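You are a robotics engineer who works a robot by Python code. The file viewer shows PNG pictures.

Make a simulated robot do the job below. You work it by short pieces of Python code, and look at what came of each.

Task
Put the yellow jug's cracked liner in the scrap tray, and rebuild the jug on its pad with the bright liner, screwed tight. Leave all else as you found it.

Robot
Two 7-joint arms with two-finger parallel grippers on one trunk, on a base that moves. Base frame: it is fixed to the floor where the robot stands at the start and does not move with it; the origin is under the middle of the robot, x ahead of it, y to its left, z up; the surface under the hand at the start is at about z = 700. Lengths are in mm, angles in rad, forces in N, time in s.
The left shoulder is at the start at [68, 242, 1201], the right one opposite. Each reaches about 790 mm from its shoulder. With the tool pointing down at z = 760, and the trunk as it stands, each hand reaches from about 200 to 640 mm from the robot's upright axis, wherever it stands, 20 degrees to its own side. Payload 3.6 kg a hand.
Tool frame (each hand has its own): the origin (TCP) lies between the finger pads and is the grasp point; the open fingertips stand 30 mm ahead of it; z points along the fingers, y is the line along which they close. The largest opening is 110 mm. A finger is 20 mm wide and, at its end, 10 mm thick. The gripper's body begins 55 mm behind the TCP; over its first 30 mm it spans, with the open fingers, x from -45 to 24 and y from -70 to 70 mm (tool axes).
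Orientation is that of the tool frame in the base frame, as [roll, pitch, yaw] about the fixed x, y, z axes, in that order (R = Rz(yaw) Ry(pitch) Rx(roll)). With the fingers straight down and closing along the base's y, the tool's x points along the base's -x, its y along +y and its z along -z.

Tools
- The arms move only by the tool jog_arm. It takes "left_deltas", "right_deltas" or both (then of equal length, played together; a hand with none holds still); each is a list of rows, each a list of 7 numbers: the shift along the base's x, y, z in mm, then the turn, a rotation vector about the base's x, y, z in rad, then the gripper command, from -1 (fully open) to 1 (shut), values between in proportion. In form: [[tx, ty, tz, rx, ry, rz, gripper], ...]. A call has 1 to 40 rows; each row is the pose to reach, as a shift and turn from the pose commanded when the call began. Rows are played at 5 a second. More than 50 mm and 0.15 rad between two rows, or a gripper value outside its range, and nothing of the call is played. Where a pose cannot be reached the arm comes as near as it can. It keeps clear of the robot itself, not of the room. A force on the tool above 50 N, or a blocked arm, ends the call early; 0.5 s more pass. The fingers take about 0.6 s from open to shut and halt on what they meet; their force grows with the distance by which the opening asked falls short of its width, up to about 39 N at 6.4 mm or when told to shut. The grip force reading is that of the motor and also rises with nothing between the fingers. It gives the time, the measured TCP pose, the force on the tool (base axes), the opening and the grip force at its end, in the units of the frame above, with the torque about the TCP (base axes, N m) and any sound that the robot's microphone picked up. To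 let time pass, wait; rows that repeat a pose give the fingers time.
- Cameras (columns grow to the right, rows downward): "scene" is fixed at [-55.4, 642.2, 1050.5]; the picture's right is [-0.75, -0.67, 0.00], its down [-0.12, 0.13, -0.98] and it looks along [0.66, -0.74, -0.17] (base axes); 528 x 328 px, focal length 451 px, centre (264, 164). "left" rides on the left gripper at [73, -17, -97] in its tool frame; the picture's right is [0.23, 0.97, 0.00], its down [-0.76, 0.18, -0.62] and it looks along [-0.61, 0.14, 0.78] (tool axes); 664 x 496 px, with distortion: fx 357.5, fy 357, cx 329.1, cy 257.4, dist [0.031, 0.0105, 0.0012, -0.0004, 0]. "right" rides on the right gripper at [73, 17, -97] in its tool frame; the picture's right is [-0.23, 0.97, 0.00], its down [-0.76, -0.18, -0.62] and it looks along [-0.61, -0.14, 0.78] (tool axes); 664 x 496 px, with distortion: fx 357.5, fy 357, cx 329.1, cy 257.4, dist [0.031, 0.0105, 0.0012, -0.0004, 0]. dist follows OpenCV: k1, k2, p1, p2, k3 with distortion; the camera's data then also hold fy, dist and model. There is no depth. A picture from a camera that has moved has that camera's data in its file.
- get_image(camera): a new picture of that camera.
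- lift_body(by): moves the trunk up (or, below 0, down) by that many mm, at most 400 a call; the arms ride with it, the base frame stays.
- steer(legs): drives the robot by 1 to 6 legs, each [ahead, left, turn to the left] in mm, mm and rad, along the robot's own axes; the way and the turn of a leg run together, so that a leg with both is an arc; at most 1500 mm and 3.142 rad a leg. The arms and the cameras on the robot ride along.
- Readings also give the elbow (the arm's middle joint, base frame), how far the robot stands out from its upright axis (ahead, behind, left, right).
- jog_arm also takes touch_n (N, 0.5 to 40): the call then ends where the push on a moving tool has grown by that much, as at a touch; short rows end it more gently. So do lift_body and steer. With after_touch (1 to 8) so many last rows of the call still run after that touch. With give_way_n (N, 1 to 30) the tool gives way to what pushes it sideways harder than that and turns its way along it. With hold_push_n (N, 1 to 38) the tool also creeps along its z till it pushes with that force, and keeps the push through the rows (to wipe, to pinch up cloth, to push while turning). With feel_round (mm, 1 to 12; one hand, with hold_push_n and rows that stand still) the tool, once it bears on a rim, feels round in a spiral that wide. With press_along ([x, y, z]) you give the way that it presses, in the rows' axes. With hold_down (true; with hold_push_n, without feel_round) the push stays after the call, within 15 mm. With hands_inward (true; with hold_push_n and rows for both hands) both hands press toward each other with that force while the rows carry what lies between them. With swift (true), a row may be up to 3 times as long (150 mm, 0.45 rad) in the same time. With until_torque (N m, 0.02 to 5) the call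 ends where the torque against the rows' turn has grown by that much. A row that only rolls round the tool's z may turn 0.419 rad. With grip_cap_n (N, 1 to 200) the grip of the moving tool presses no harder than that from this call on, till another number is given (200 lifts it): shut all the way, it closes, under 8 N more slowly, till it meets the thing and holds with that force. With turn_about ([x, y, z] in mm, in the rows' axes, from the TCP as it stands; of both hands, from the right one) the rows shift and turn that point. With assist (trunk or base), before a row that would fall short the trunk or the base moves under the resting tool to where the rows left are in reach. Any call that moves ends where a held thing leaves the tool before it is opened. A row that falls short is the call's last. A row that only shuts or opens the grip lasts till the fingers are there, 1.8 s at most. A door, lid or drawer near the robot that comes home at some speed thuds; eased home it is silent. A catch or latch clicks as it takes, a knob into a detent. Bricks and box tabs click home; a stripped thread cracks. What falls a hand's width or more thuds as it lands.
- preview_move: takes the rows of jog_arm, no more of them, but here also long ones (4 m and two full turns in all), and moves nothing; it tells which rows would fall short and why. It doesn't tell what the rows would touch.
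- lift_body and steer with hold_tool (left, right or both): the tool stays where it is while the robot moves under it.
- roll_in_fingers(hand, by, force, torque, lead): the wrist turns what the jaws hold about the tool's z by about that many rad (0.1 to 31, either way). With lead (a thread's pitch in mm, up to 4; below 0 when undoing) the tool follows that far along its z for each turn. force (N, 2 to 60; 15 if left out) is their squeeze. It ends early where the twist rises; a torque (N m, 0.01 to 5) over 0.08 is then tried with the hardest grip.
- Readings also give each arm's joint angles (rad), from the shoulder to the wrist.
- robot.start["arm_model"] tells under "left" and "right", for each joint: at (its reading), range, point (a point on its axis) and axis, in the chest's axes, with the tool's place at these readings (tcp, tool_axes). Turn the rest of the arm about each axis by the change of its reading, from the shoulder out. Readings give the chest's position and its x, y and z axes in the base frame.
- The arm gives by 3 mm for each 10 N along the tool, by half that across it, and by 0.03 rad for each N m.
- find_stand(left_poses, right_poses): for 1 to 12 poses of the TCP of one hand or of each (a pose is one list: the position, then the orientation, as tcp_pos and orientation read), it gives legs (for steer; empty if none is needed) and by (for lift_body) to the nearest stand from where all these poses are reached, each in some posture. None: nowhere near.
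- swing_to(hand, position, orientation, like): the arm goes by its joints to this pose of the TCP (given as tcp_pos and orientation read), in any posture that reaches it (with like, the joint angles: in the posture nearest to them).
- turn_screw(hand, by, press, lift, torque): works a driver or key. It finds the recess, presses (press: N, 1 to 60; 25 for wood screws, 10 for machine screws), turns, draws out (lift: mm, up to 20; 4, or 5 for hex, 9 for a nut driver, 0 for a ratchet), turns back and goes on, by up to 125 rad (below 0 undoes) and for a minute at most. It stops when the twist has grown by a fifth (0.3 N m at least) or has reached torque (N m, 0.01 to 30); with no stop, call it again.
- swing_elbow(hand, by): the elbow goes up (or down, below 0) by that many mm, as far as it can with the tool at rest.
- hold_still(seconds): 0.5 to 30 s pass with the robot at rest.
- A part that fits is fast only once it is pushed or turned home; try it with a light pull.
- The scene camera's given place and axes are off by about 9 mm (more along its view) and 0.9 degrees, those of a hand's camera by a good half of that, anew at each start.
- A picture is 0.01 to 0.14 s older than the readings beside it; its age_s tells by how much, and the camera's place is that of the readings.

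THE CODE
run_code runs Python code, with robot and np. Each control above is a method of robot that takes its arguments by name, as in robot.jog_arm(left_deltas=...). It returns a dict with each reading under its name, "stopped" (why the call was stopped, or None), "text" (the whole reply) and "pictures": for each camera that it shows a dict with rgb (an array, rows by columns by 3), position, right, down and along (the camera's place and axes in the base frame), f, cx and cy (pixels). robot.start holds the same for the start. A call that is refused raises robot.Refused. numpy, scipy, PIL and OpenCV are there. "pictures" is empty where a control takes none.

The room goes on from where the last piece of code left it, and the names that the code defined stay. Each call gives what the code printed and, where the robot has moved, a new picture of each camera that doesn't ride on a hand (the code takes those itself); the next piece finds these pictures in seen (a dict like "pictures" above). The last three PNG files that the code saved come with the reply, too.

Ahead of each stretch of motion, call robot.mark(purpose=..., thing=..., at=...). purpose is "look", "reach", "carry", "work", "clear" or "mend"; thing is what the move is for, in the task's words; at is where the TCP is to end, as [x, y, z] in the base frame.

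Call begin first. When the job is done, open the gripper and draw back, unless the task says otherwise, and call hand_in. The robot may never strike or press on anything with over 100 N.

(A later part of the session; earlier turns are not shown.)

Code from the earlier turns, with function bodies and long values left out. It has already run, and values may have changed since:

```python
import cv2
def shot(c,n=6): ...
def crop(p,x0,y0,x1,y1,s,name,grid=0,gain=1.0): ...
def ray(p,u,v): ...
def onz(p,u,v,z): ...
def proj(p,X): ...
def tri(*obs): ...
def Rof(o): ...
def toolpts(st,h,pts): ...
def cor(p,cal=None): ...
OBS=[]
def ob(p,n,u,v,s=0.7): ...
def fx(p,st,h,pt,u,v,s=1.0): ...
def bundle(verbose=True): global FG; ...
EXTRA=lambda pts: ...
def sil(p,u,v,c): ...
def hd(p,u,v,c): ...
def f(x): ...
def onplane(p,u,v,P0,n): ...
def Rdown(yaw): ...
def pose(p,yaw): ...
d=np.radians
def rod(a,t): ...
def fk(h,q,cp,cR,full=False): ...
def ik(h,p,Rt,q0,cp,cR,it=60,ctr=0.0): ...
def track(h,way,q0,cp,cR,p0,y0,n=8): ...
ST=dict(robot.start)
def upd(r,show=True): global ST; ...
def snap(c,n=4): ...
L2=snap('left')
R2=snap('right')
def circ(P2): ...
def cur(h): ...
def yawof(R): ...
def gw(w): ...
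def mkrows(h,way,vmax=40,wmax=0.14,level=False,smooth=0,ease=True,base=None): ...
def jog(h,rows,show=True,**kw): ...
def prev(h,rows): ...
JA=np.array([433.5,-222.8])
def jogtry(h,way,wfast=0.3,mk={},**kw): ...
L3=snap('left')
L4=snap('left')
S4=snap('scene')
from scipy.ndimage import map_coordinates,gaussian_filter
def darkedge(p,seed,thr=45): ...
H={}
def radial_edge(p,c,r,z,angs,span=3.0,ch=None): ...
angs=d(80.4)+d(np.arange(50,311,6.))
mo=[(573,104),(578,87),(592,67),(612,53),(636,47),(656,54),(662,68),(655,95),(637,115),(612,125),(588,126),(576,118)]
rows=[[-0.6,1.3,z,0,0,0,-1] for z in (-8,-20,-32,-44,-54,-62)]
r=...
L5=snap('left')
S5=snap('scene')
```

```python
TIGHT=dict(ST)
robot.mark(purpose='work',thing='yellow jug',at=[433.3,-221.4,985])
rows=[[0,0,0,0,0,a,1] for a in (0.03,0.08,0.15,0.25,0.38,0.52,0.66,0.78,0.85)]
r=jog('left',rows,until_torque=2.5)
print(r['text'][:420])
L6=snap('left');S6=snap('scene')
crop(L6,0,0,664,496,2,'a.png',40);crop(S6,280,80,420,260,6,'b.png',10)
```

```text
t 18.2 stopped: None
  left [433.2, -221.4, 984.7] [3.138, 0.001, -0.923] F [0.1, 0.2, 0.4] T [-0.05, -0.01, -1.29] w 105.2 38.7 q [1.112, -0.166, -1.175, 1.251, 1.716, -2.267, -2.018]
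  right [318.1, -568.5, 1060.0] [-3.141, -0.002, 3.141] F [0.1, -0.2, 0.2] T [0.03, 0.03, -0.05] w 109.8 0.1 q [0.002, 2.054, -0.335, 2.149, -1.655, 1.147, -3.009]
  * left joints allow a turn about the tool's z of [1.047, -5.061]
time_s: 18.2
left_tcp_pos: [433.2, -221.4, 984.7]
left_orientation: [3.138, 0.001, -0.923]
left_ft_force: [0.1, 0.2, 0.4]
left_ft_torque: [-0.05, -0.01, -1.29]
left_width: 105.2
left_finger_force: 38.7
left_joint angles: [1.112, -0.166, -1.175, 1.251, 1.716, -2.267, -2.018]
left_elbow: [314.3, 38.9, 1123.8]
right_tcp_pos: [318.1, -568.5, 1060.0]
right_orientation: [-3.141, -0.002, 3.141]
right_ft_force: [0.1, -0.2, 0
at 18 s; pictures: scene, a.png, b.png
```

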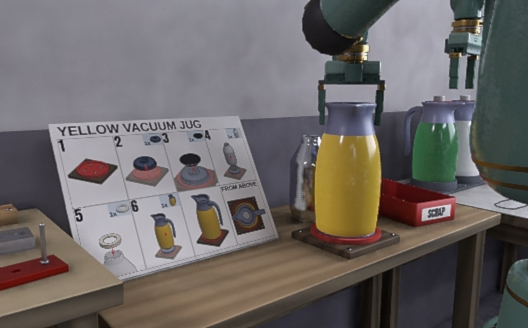

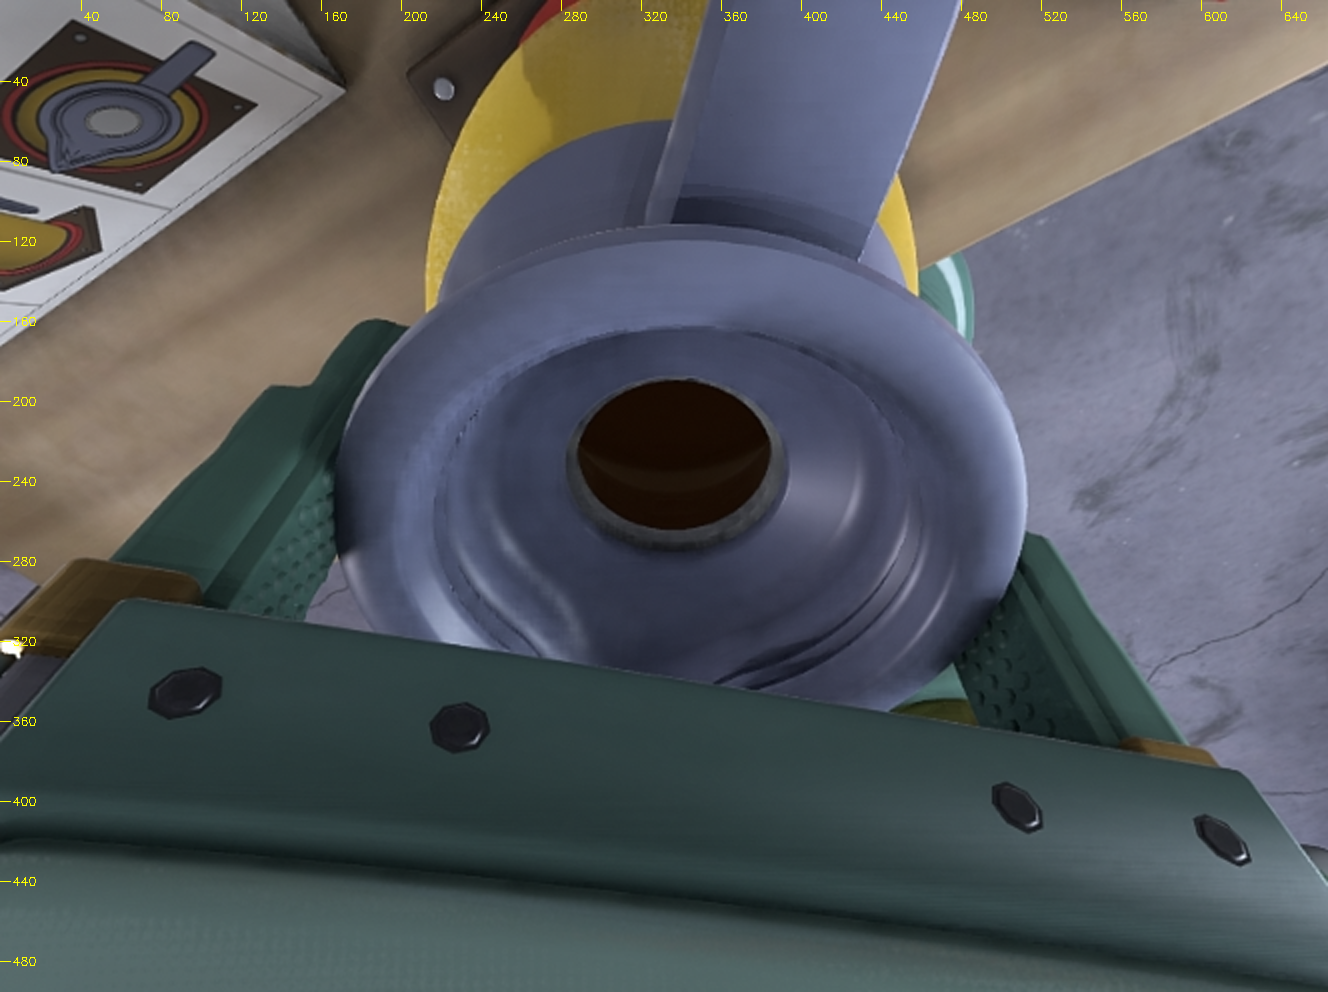

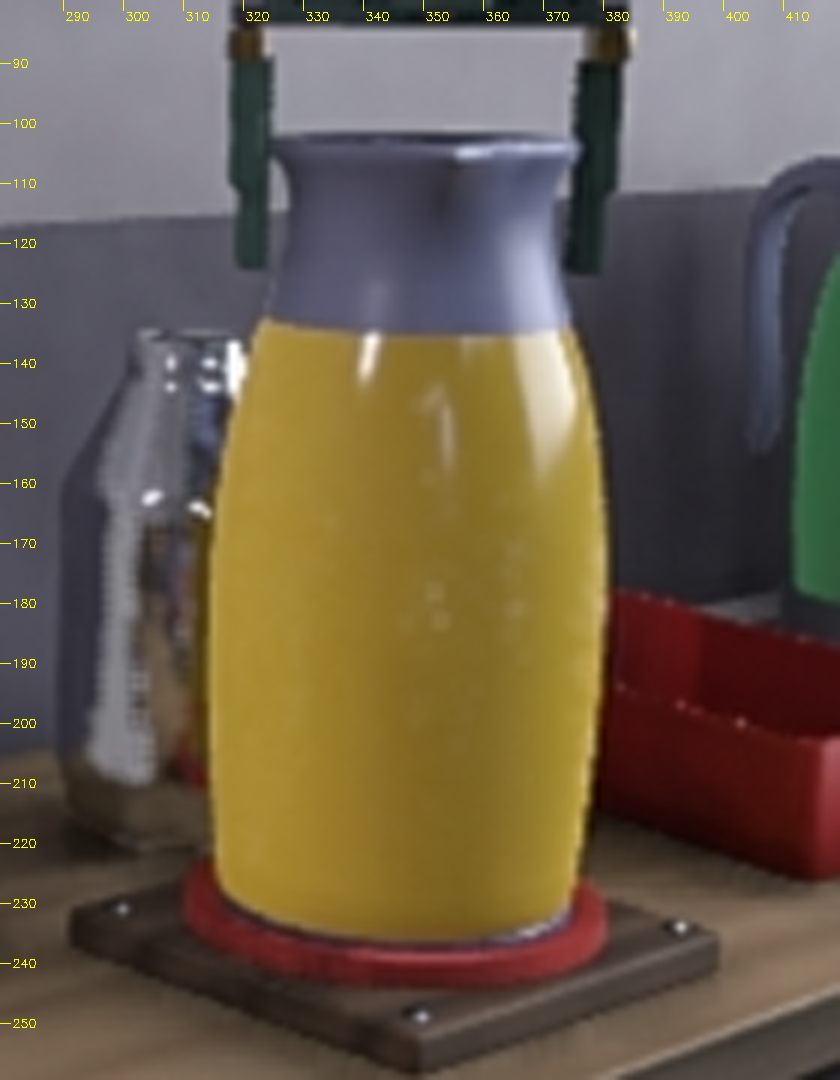

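```python
rows=[[0,0,0.4*a,0,0,a,1] for a in (0.03,0.07,0.13,0.2,0.3,0.42,0.55,0.68,0.8,0.88,0.88,0.88)]
r=jog('left',rows,until_torque=1.5)
print(r['text'][:420])
L7=snap('left');S7=snap('scene')
crop(L7,0,0,664,496,2,'a.png',40);crop(S7,280,80,420,260,6,'b.png',10)
```

```text
t 20.7 stopped: None
  left [432.2, -220.5, 985.0] [3.139, -0.001, -0.007] F [1.0, -1.9, -0.4] T [-0.21, 0.03, -0.08] w 105.2 38.8 q [1.147, -0.148, -1.223, 1.26, 1.738, -2.211, -1.11]
  right [318.2, -568.7, 1060.1] [-3.141, -0.002, 3.141] F [0.1, 0.4, 0.2] T [-0.03, 0.03, -0.01] w 109.8 0.1 q [0.002, 2.054, -0.335, 2.149, -1.655, 1.147, -3.011]
  * left joints allow a turn about the tool's z of [1.92, -4.189]
time_s: 20.7
left_tcp_pos: [432.2, -220.5, 985.0]
left_orientation: [3.139, -0.001, -0.007]
left_ft_force: [1.0, -1.9, -0.4]
left_mean force: [0.05, -1.24, 0.4]
left_ft_torque: [-0.21, 0.03, -0.08]
left_width: 105.2
left_finger_force: 38.8
left_joint angles: [1.147, -0.148, -1.223, 1.26, 1.738, -2.211, -1.11]
left_elbow: [319.6, 46.3, 1133.1]
right_tcp_pos: [318.2, -568.7, 1060.1]
right_orientation: [-3.141, -0.002,
at 21 s; pictures: scene, a.png, b.png
```

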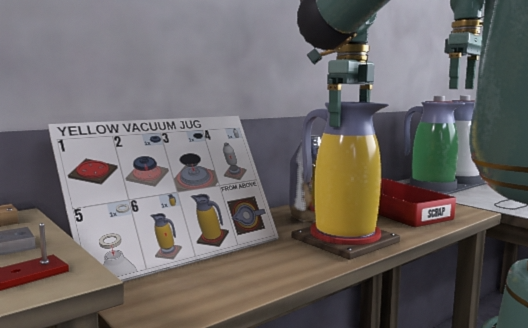

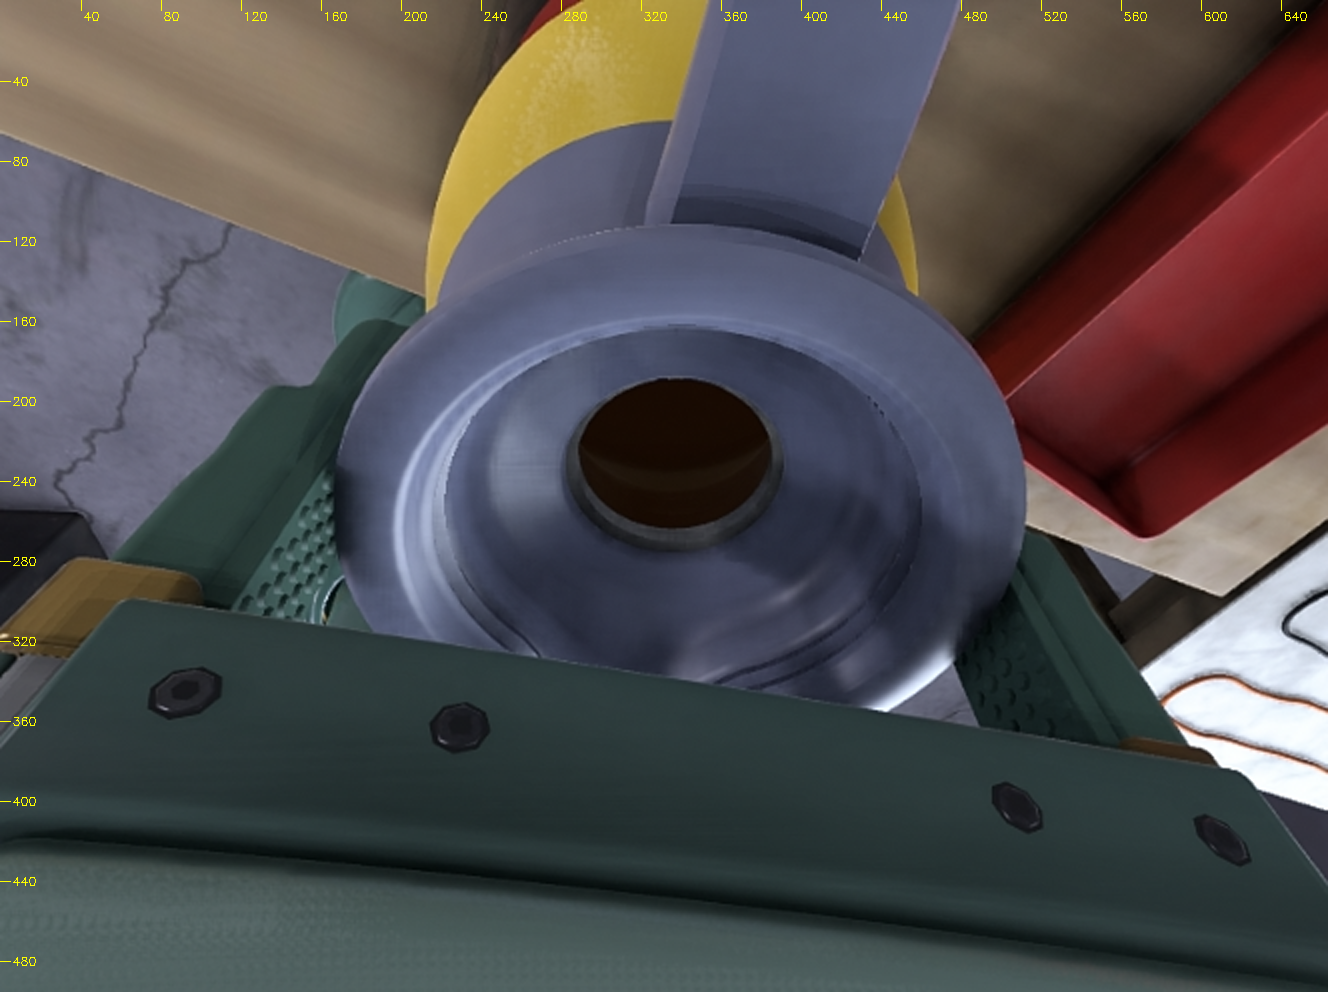

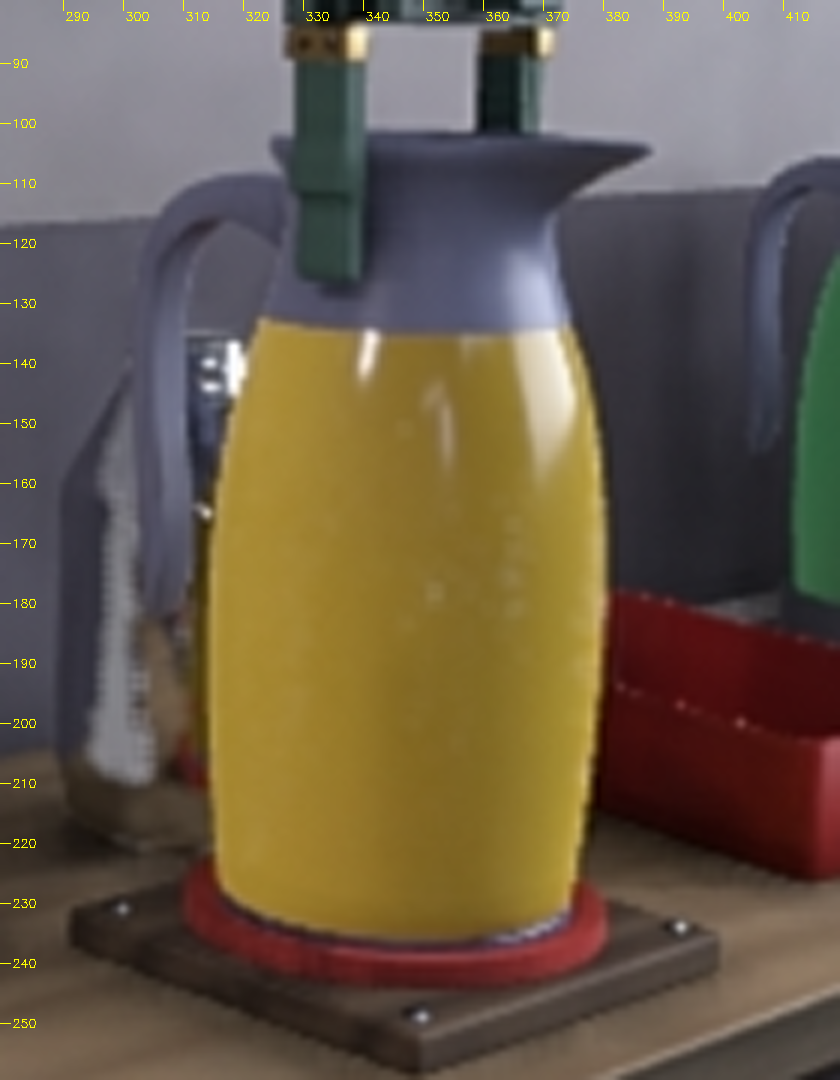

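```python
def turnrows(total,lead,g=1,w=0.14,dx=0,dy=0,hold=2):
    n=2
    def prof(n): return np.minimum(1,np.minimum(np.arange(1,n+1),np.arange(n,0,-1))*0.4)
    while prof(n).sum()*w<abs(total): n+=1
    s=np.cumsum(prof(n))/prof(n).sum()
    rows=[[float(dx*k),float(dy*k),float(lead*total*k/(2*np.pi)),0,0,float(total*k),g] for k in s]
    return rows+[rows[-1]]*hold
r=jog('left',turnrows(3.95,3.5),until_torque=1.0)
print(r['text'][:420])
L8=snap('left');S8=snap('scene')
crop(L8,0,0,664,496,2,'a.png',40);crop(S8,280,80,420,260,6,'b.png',10)
```

```text
t 27.2 stopped: None
  left [432.1, -220.8, 987.6] [-3.141, -0.002, -2.347] F [-0.3, -0.2, -1.0] T [0.0, -0.07, -0.06] w 105.2 38.6 q [1.395, -0.105, -1.552, 1.258, 1.906, -1.861, 2.752]
  right [318.1, -568.6, 1060.1] [-3.141, -0.002, 3.141] F [-0.2, 0.6, -0.1] T [0.03, -0.02, -0.04] w 109.8 0.0 q [0.0, 2.054, -0.335, 2.149, -1.655, 1.147, -3.009]
  * left joints allow a turn about the tool's z of [5.76, -0.698]
time_s: 27.2
left_tcp_pos: [432.1, -220.8, 987.6]
left_orientation: [-3.141, -0.002, -2.347]
left_ft_force: [-0.3, -0.2, -1.0]
left_mean force: [0.43, -1.62, -1.36]
left_ft_torque: [0.0, -0.07, -0.06]
left_width: 105.2
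left_finger_force: 38.6
left_joint angles: [1.395, -0.105, -1.552, 1.258, 1.906, -1.861, 2.752]
left_elbow: [347.7, 54.1, 1199.3]
right_tcp_pos: [318.1, -568.6, 1060.1]
right_orientation: [-3.141, -0.0
at 27 s; pictures: scene, a.png, b.png
```

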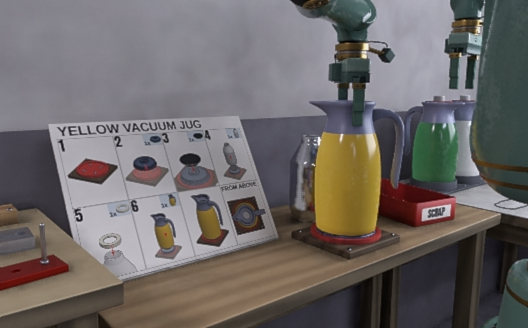

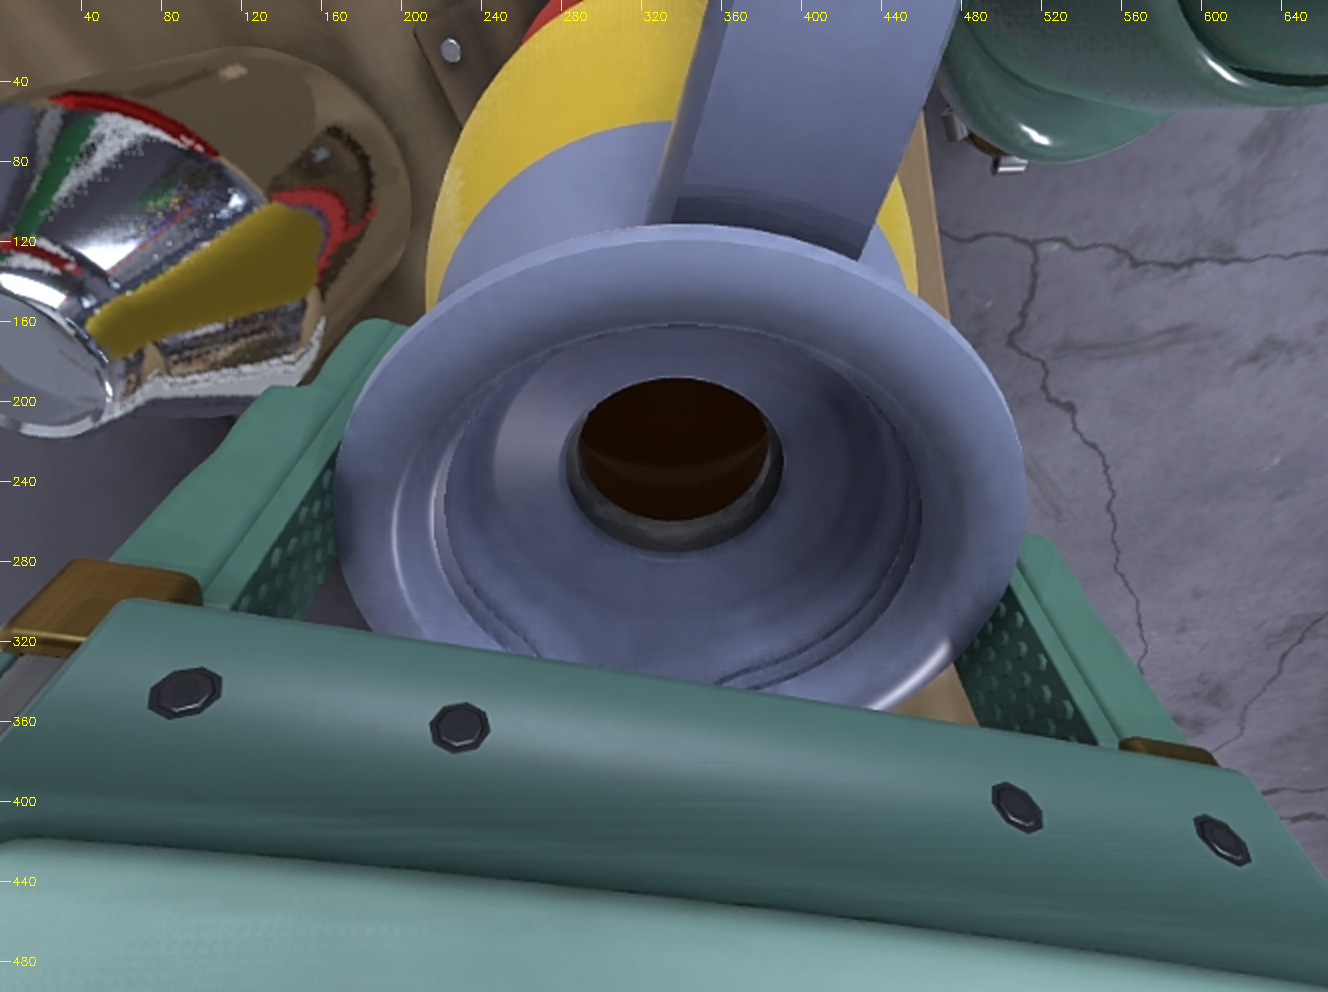

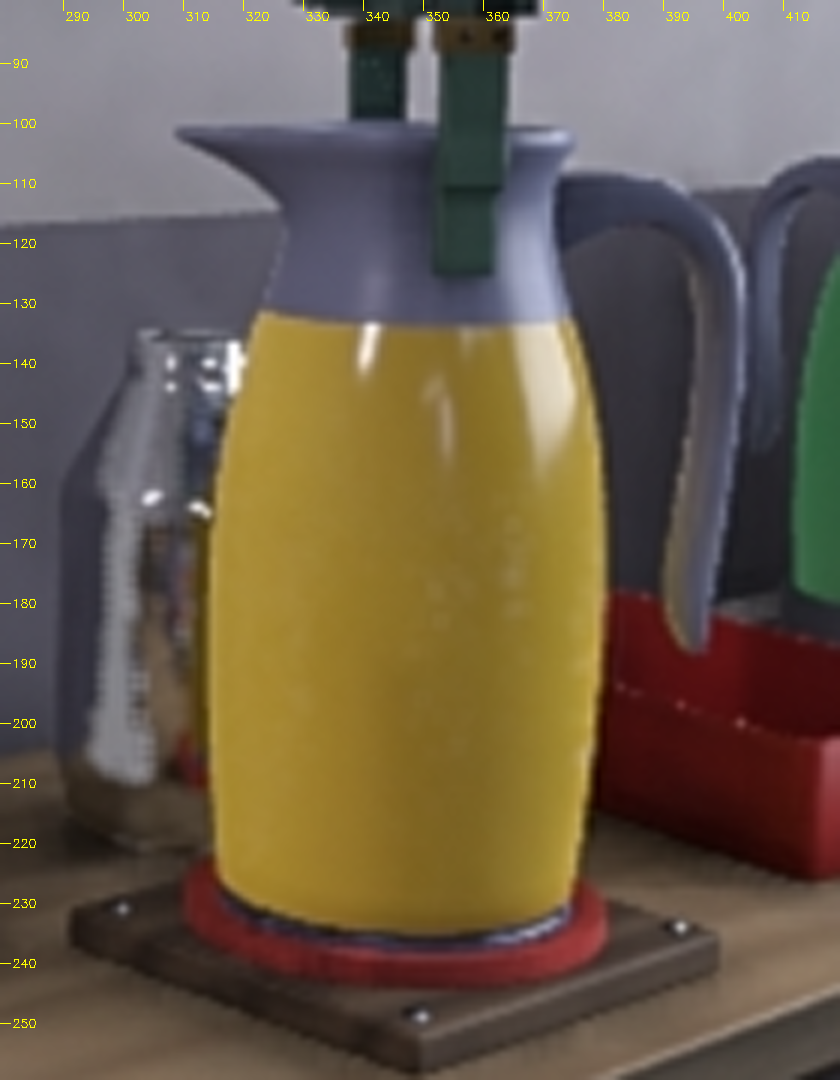

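```python
def holeinfo(p):
    e=darkedge(p,(337,225));return e[:,1].max().round(2),e[:,0].min().round(2),e[:,0].max().round(2),e[:,1].min().round(2)
def holefar(p):
    g=p['rgb'][:,328:346,2].astype(float).mean(1);seg=g[240:275];thr=(seg[:6].mean()+seg.max()*0.5)/2
    i=np.argmax(seg>22);return 240+i-1+(22-seg[i-1])/(seg[i]-seg[i-1])
r=jog('left',[[0,0,z,0,0,0,1] for z in (1.5,3,4,4,4,4)])
print(r['text'][:330])
L9=snap('left');S9=snap('scene')
for p in (L5,L6,L7,L8,L9): print(holeinfo(p),round(holefar(p),2),p['st']['left_tcp_pos'])
a=np.concatenate([p['rgb'][215:255,300:395] for p in (S5,S8,S9)],0);crop(a,0,0,95,120,9,'a.png')
```

```text
t 28.5 stopped: None
  left [433.2, -222.1, 990.6] [3.141, -0.001, -2.344] F [-0.4, 0.2, -5.2] T [0.01, -0.06, 0.0] w 105.2 38.8 q [1.401, -0.106, -1.55, 1.257, 1.916, -1.866, 2.758]
  right [318.4, -568.5, 1060.2] [-3.141, -0.002, 3.141] F [0.4, 1.0, 0.0] T [0.02, 0.02, 0.02] w 109.8 0.1 q [0.002, 2.054, -0.335, 2.149, -1.655, 1.147, -3.009]
  * left joints allow a turn about the tool's z of [5.76, -0.698]
time_s: 28.5
left_tcp_pos: [433.2, -222.1, 990.6]
left_orientation: [3.141, -0.001, -2.344]
left_ft_force: [-0.4, 0.2, -5.2]
left_mean force: [0.09, -0.04, -5.05]
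left_ft_torque: [0.01, -0.06, 0.0]
left_width: 105.2
left_finger_force: 38.8
left_joint angles: [1.401, -0.106, -1.55, 1.257, 1.916, -1.866, 2.758]
left_elbow: [349.4,
(np.float64(264.38), np.float64(288.62), np.float64(384.38), np.float64(190.62)) 264.25 [433.3, -221.5, 984.5]
(np.float64(264.38), np.float64(288.62), np.float64(384.38), np.float64(189.62)) 264.02 [433.2, -221.4, 984.7]
(np.float64(263.38), np.float64(288.62), np.float64(385.38), np.float64(189.62)) 263.28 [432.2, -220.5, 985.0]
(np.float64(260.38), np.float64(288.62), np.float64(383.38), np.float64(188.62)) 259.48 [432.1, -220.8, 987.6]
(np.float64(260.38), np.float64(289.62), np.float64(383.38), np.float64(188.62)) 259.68 [433.2, -222.1, 990.6]
at 29 s; pictures: scene, a.png
```

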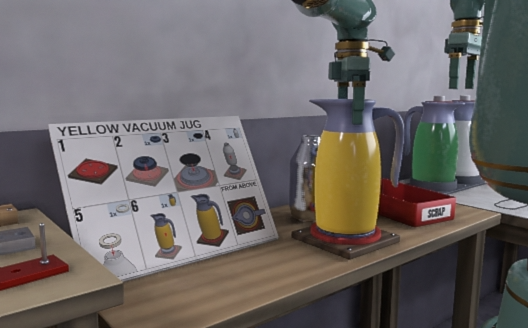

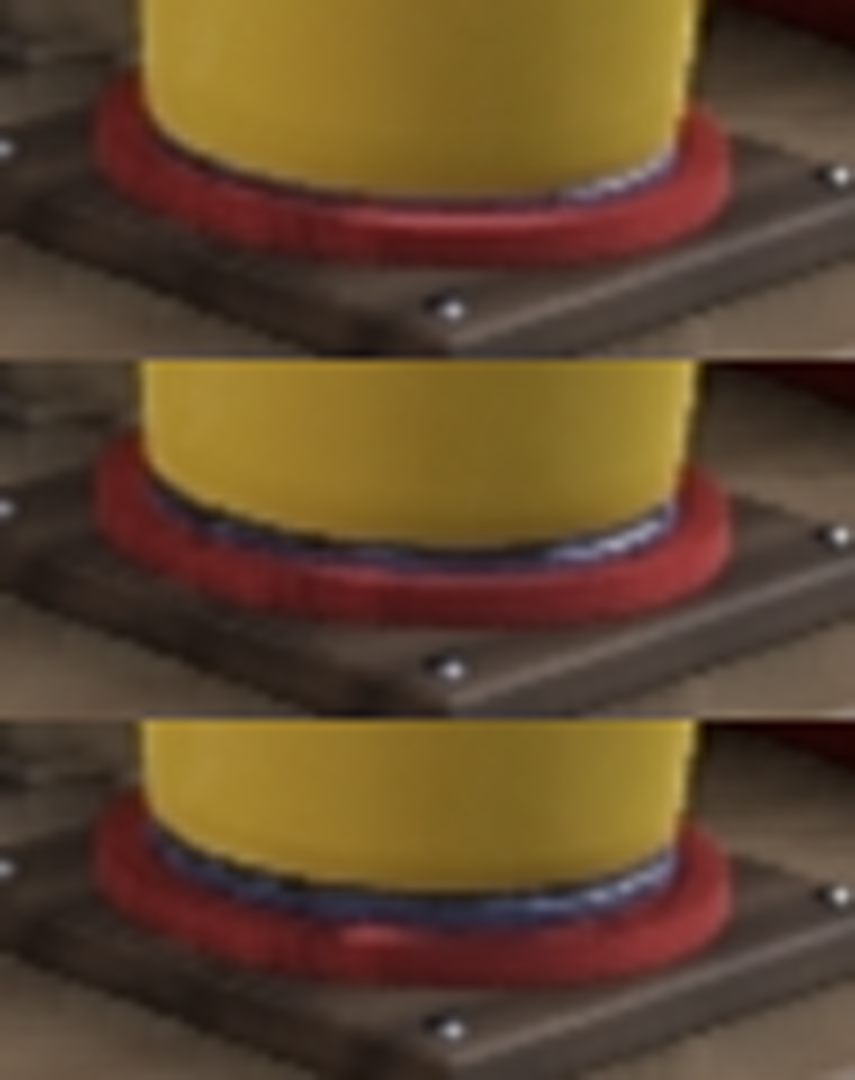

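```python
rows=[[0,0,-2,0,0,0,1],[0,0,-4,0,0,0,1],[0,0,-4.6,0,0,0.04,1],[0,0,-4.5,0,0,0.15,1],[0,0,-4.45,0,0,0.25,1]]
rows+=[[0,0,-4.45,0,0,0.25,-1]]
r=jog('left',rows)
SEAT1=dict(ST)
assert r['left_width']>109
robot.mark(purpose='reach',thing='yellow jug',at=[432.8,-221.3,988])
def rewind(total,up=57):
    rows=[[0,0,z,0,0,0,-1] for z in (10,32)]+[[0,0,52,0,0,0,-1],[0,0,up,0,0,0.12*np.sign(total),-1]]
    rem=total-rows[-1][5];n=int(np.ceil((abs(rem)-0.45)/0.40));st_=[0.28]+[(abs(rem)-0.45)/n]*n+[0.17]
    a=rows[-1][5]
    for s in st_:
        a+=np.sign(total)*s;rows.append([0,0,up,0,0,float(a),-1])
    return [[float(v) for v in r] for r in rows]
rows=rewind(-5.85);prev('left',rows)
r=jog('left',rows)
L10=snap('left')
crop(L10,0,0,664,496,2,'a.png',40)
def rimfit(p,z,spout):
    t=np.array(p['st']['left_tcp_pos']);angs=spout+d(np.arange(50,311,5.))
    e=radial_edge(p,t[:2],53.3,z,angs,3.2);e=e[e[:,5]>np.percentile(e[:,5],30)]
    for i in range(3):
        c,r_,s_=circ(e);k=np.abs(np.linalg.norm(e[:,:2]-c,axis=1)-r_)<max(1.5*s_,0.25);e=e[k]
    c,r_,s_=circ(e);R_=Rof(p['st']['left_orientation']);o=np.r_[c-t[:2],0]
    print('rim',c,r_,s_,len(e),'offset base',o[:2].round(1),'tool',(R_.T@o)[:2].round(1));return o
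rimfit(L4,997.5,d(80.4))
o=rimfit(L10,997.5+3.4,SEAT1['left_orientation'][2]+np.pi)
```

```text
t 30.0 stopped: None
  left [432.2, -221.3, 987.4] [3.141, -0.001, -2.094] F [-0.6, -0.2, 0.8] T [-0.01, -0.02, 0.01] w 109.8 0.1 q [1.419, -0.106, -1.583, 1.257, 1.925, -1.829, 2.998]
  right [318.2, -568.4, 1060.2] [-3.141, -0.002, 3.141] F [-0.5, -0.5, 0.1] T [0.0, 0.01, 0.02] w 109.8 0.0 q [0.002, 2.054, -0.335, 2.149, -1.655, 1.147, -3.009]
  * left joints allow a turn about the tool's z of [6.109, 0.0]
20 rows; every row is in reach
t 34.4 stopped: None
  left [432.6, -220.6, 1043.7] [-3.139, 0.001, -1.661] F [-0.4, -0.1, -0.2] T [-0.03, -0.03, -0.01] w 109.8 0.1 q [1.203, -0.178, -1.114, 1.307, 1.932, -2.478, -2.564]
  right [318.1, -568.4, 1060.3] [-3.141, -0.002, 3.141] F [0.6, 1.3, -0.6] T [-0.02, -0.03, -0.01] w 109.8 0.0 q [0.003, 2.054, -0.337, 2.15, -1.653, 1.147, -3.011]
  * left joints allow a turn about the tool's z of [0.524, -6.283]
rim [ 434.3 -221.1] 53.2 0.07 27 offset base [-0.3  1.4] tool [-1.3  0.5]
rim [ 433.3 -222.1] 53.4 0.82 19 offset base [ 0.7 -1.5] tool [ 1.4 -0.8]
at 34 s; pictures: scene, a.png
```

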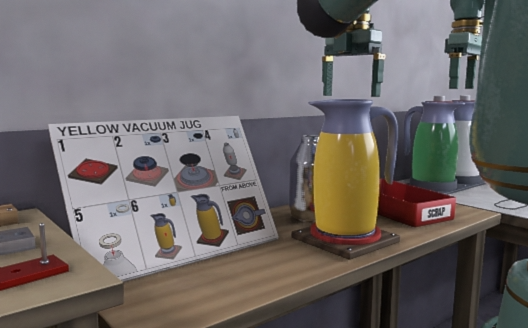

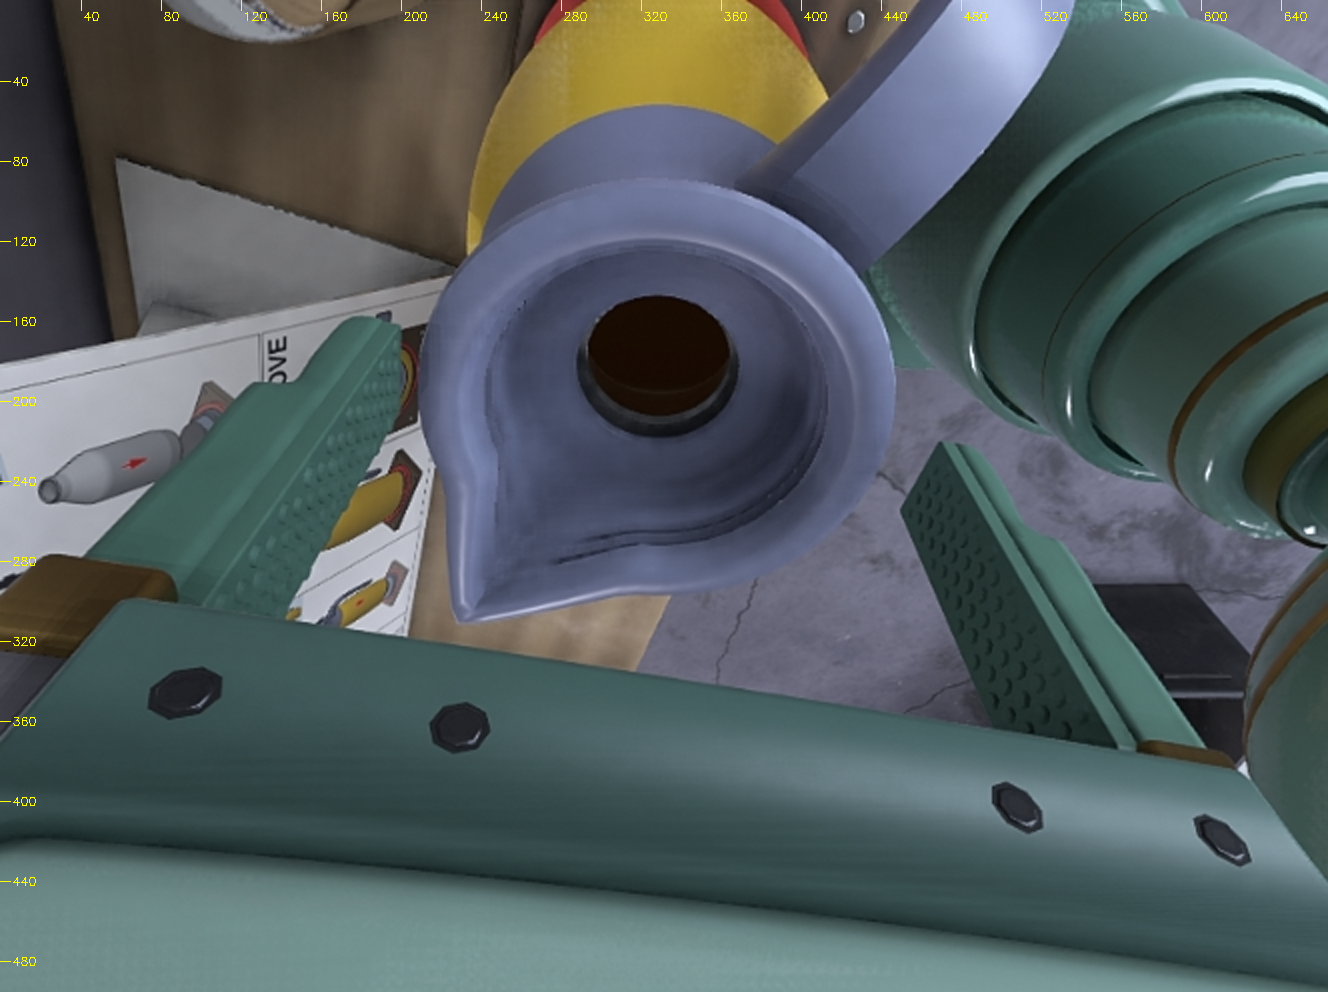

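```python
S10=snap('scene',8)
def rimfit(p,z,spout,c0=None,span=3.0):
    t=np.array(p['st']['left_tcp_pos']);angs=spout+d(np.arange(50,311,5.))
    c=t[:2] if c0 is None else np.array(c0)
    for it in range(2):
        e=radial_edge(p,c,53.3,z,angs,span if it==0 else 1.5);e=e[e[:,5]>np.percentile(e[:,5],25)]
        for i in range(4):
            c,r_,s_=circ(e);k=np.abs(np.linalg.norm(e[:,:2]-c,axis=1)-r_)<max(1.5*s_,0.25);e=e[k]
    c,r_,s_=circ(e);R_=Rof(p['st']['left_orientation']);o=np.r_[c-t[:2],0]
    print('rim',c,r_,s_,len(e),'offset base',o[:2].round(1),'tool',(R_.T@o)[:2].round(1));return o
pts=[(325,88.5),(290,93),(258,108),(228,138),(213,170),(210,195),(360,94),(400,112),(430,138),(446,180),(440,225),(418,262),(385,287)]
c,r_,s_=circ([onz(cor(L10),u,v,1001) for u,v in pts]);print(c,r_,s_)
o=rimfit(L10,1001,SEAT1['left_orientation'][2]+np.pi,c)
e=darkedge(L10,(329,178));e=e[e[:,1]>160]
print(circ([onz(cor(L10),u,v,965.5) for u,v in e]))
a=np.concatenate([p['rgb'][85:260,295:405] for p in (S4,S8,S10)],1);crop(a,0,0,330,175,5,'a.png')
```

```text
[ 435.5 -210.5] 53.7 0.51
rim [ 435.9 -210.4] 54.0 0.1 28 offset base [ 3.3 10.2] tool [-10.5  -2.4]
(array([ 435.7, -212. ]), np.float64(18.6), 0.27)
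at 34 s; pictures: a.png
```

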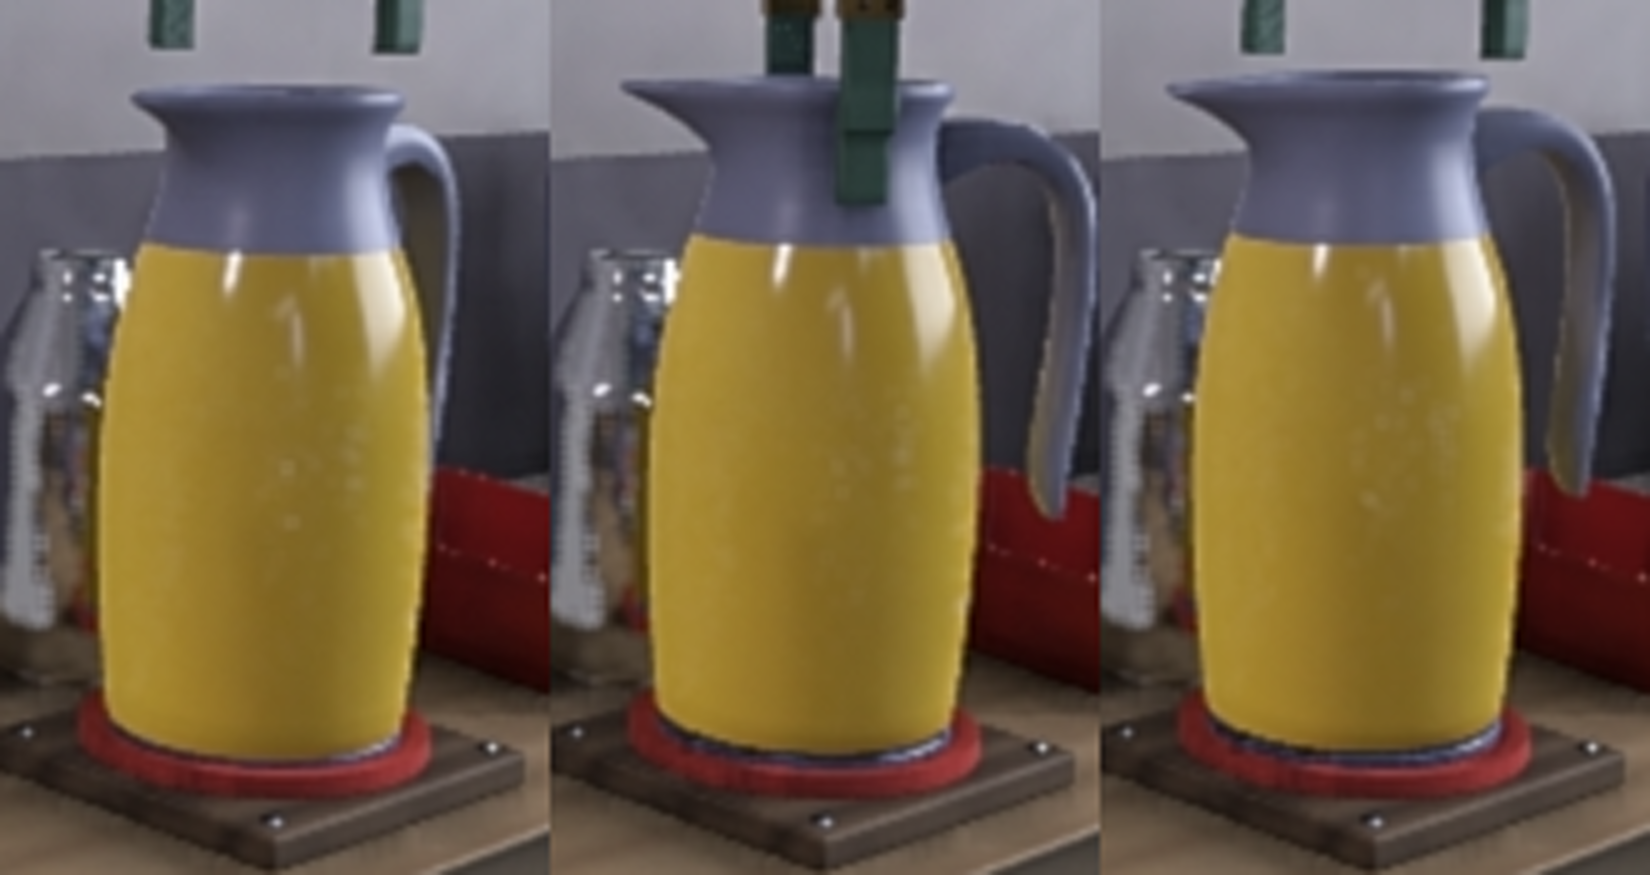

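```python
R10=snap('right',8)
a=np.concatenate([p['rgb'][0:200,544:664] for p in (R2,R10)],1);crop(a,0,0,240,200,6,'a.png')
a=np.concatenate([p['rgb'][215:255,300:395] for p in (S8,S9,S10)],0);crop(a,0,0,95,120,10,'b.png',gain=1.4)
for z in (998,1001,1003):
    X=onz(cor(L10),232.5,311,z);print(X,np.degrees(np.arctan2(X[1]+210.4,X[0]-435.9)))
print(r['text'])
```

```text
[ 481.40426134 -135.28097588  998.        ] 58.79410552515877
[ 480.68563048 -138.65373946 1001.        ] 58.02666191400919
[ 480.20654324 -140.90224852 1003.        ] 57.48147723346707
time_s: 34.4
left_tcp_pos: [432.6, -220.6, 1043.7]
left_orientation: [-3.139, 0.001, -1.661]
left_ft_force: [-0.4, -0.1, -0.2]
left_ft_torque: [-0.03, -0.03, -0.01]
left_width: 109.8
left_finger_force: 0.1
left_joint angles: [1.203, -0.178, -1.114, 1.307, 1.932, -2.478, -2.564]
left_elbow: [328.5, 38.5, 1153.5]
right_tcp_pos: [318.1, -568.4, 1060.3]
right_orientation: [-3.141, -0.002, 3.141]
right_ft_force: [0.6, 1.3, -0.6]
right_ft_torque: [-0.02, -0.03, -0.01]
right_width: 109.8
right_finger_force: 0.0
right_joint angles: [0.003, 2.054, -0.337, 2.15, -1.653, 1.147, -3.011]
right_elbow: [84.9, -644.9, 1406.2]
left joints allow a turn about the tool's z of: [0.524, -6.283]
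trunk travel left (down, up): [-387.0, 376.0]
robot x, y, heading: [2.7, -126.7, -0.002]
stands out: [503.0, 270.0, 304.0, 597.0]
chest position: [30.4, -124.4, 1273.5]
chest axes: [[0.9967, -0.0014, -0.0811], [0.0014, 1.0, 0.0002], [0.0811, -0.0003, 0.9967]]
at 34 s; pictures: a.png, b.png
```

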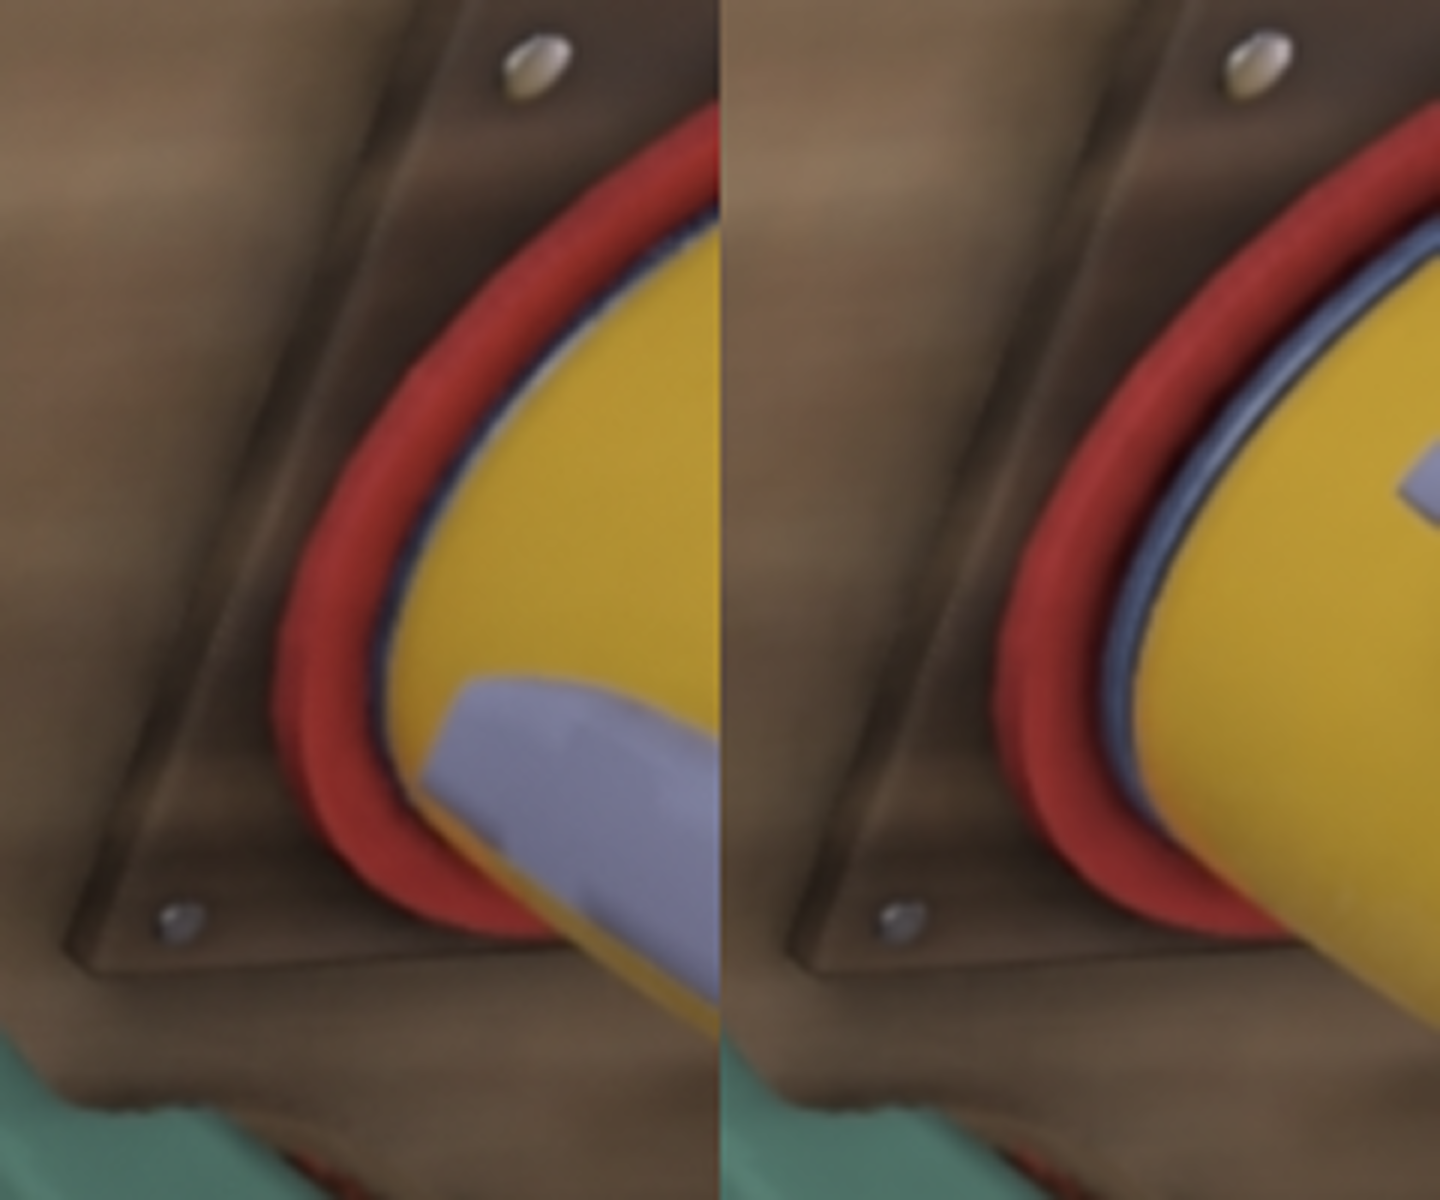

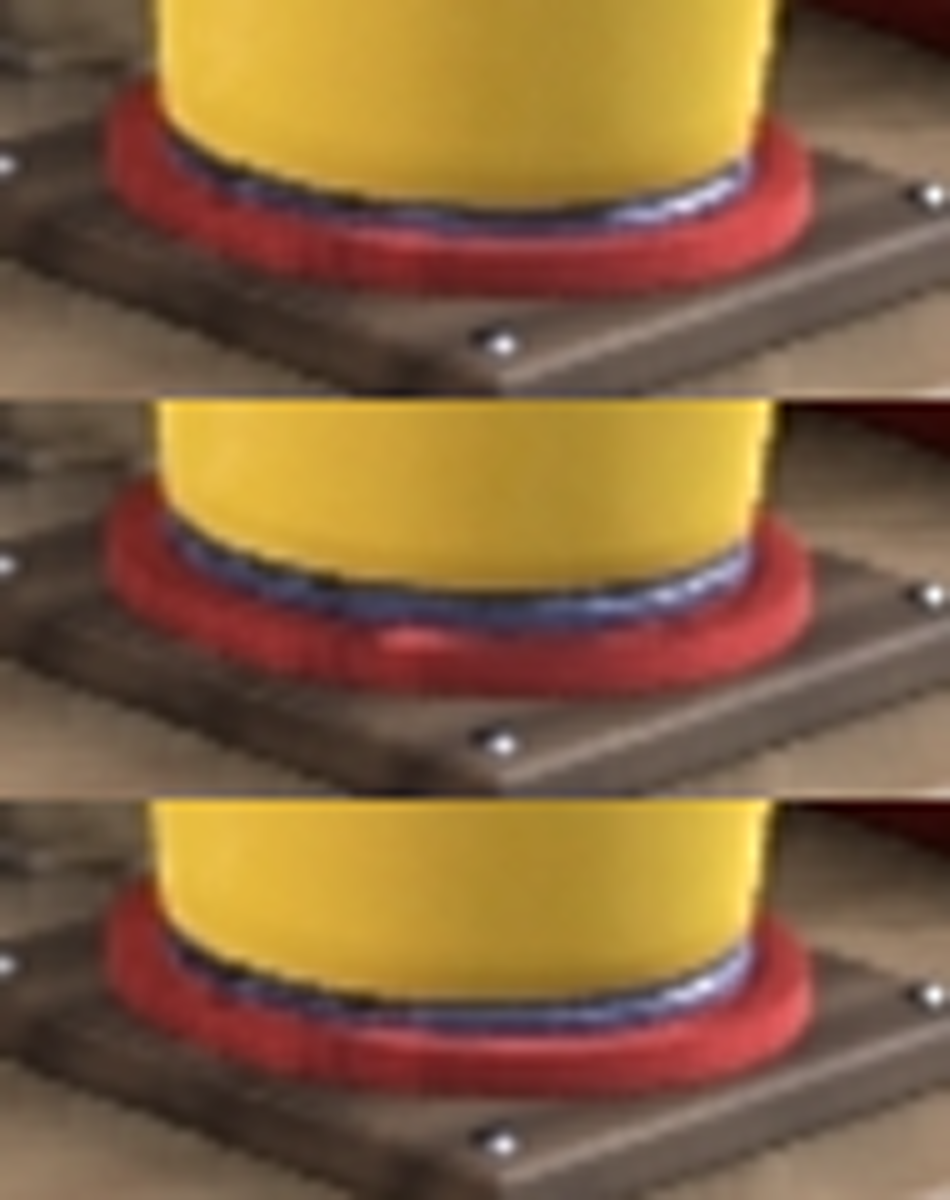

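```python
robot.mark(purpose='mend',thing='yellow jug',at=[433.0,-221.4,987.5])
tv=[-0.034,0.0054,0]
rows=[[2.0,6,-2,tv[0]*.6,tv[1]*.6,0,-1],[3.3,10.1,-8,*tv,-1],[3.3,9.8,-18,*tv,-1],[3.2,9.4,-30,*tv,-1],[3.15,9.0,-42,*tv,-1],[3.1,8.6,-53.5,*tv,-1]]
r=jog('left',rows,touch_n=4)
assert r['stopped'] is None
r=jog('left',[[0,0,0,0,0,0,1]]*2)
L11=snap('left');R11=snap('right');S11=snap('scene')
crop(L11,0,0,664,496,2,'a.png',40)
a=np.concatenate([p['rgb'][0:200,544:664] for p in (R2,R10,R11)],1);crop(a,0,0,360,200,4,'b.png')
```

```text
t 37.2 stopped: None
  left [436.0, -211.2, 991.8] [3.138, -0.031, -1.66] F [-0.2, -0.1, 0.1] T [-0.02, -0.01, -0.02] w 109.8 0.1 q [1.054, -0.15, -1.073, 1.307, 1.705, -2.358, -2.74]
  right [318.1, -568.4, 1060.3] [-3.141, -0.002, 3.141] F [0.3, -0.5, 0.0] T [-0.01, 0.01, 0.04] w 109.8 0.1 q [0.003, 2.054, -0.337, 2.15, -1.653, 1.147, -3.011]
  * left joints allow a turn about the tool's z of [0.175, -6.283]
t 38.0 stopped: None
  left [435.5, -212.8, 991.4] [3.136, -0.031, -1.66] F [-0.5, 0.3, 1.3] T [-0.01, 0.01, -0.01] w 105.0 38.8 q [1.056, -0.154, -1.072, 1.299, 1.705, -2.358, -2.744]
  right [317.9, -568.3, 1060.3] [-3.141, 0.0, 3.141] F [-0.9, -0.5, -0.5] T [0.0, -0.01, 0.04] w 109.8 0.0 q [0.003, 2.054, -0.337, 2.149, -1.653, 1.147, -3.011]
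  * left joints allow a turn about the tool's z of [0.175, -6.283]
at 38 s; pictures: scene, a.png, b.png
```

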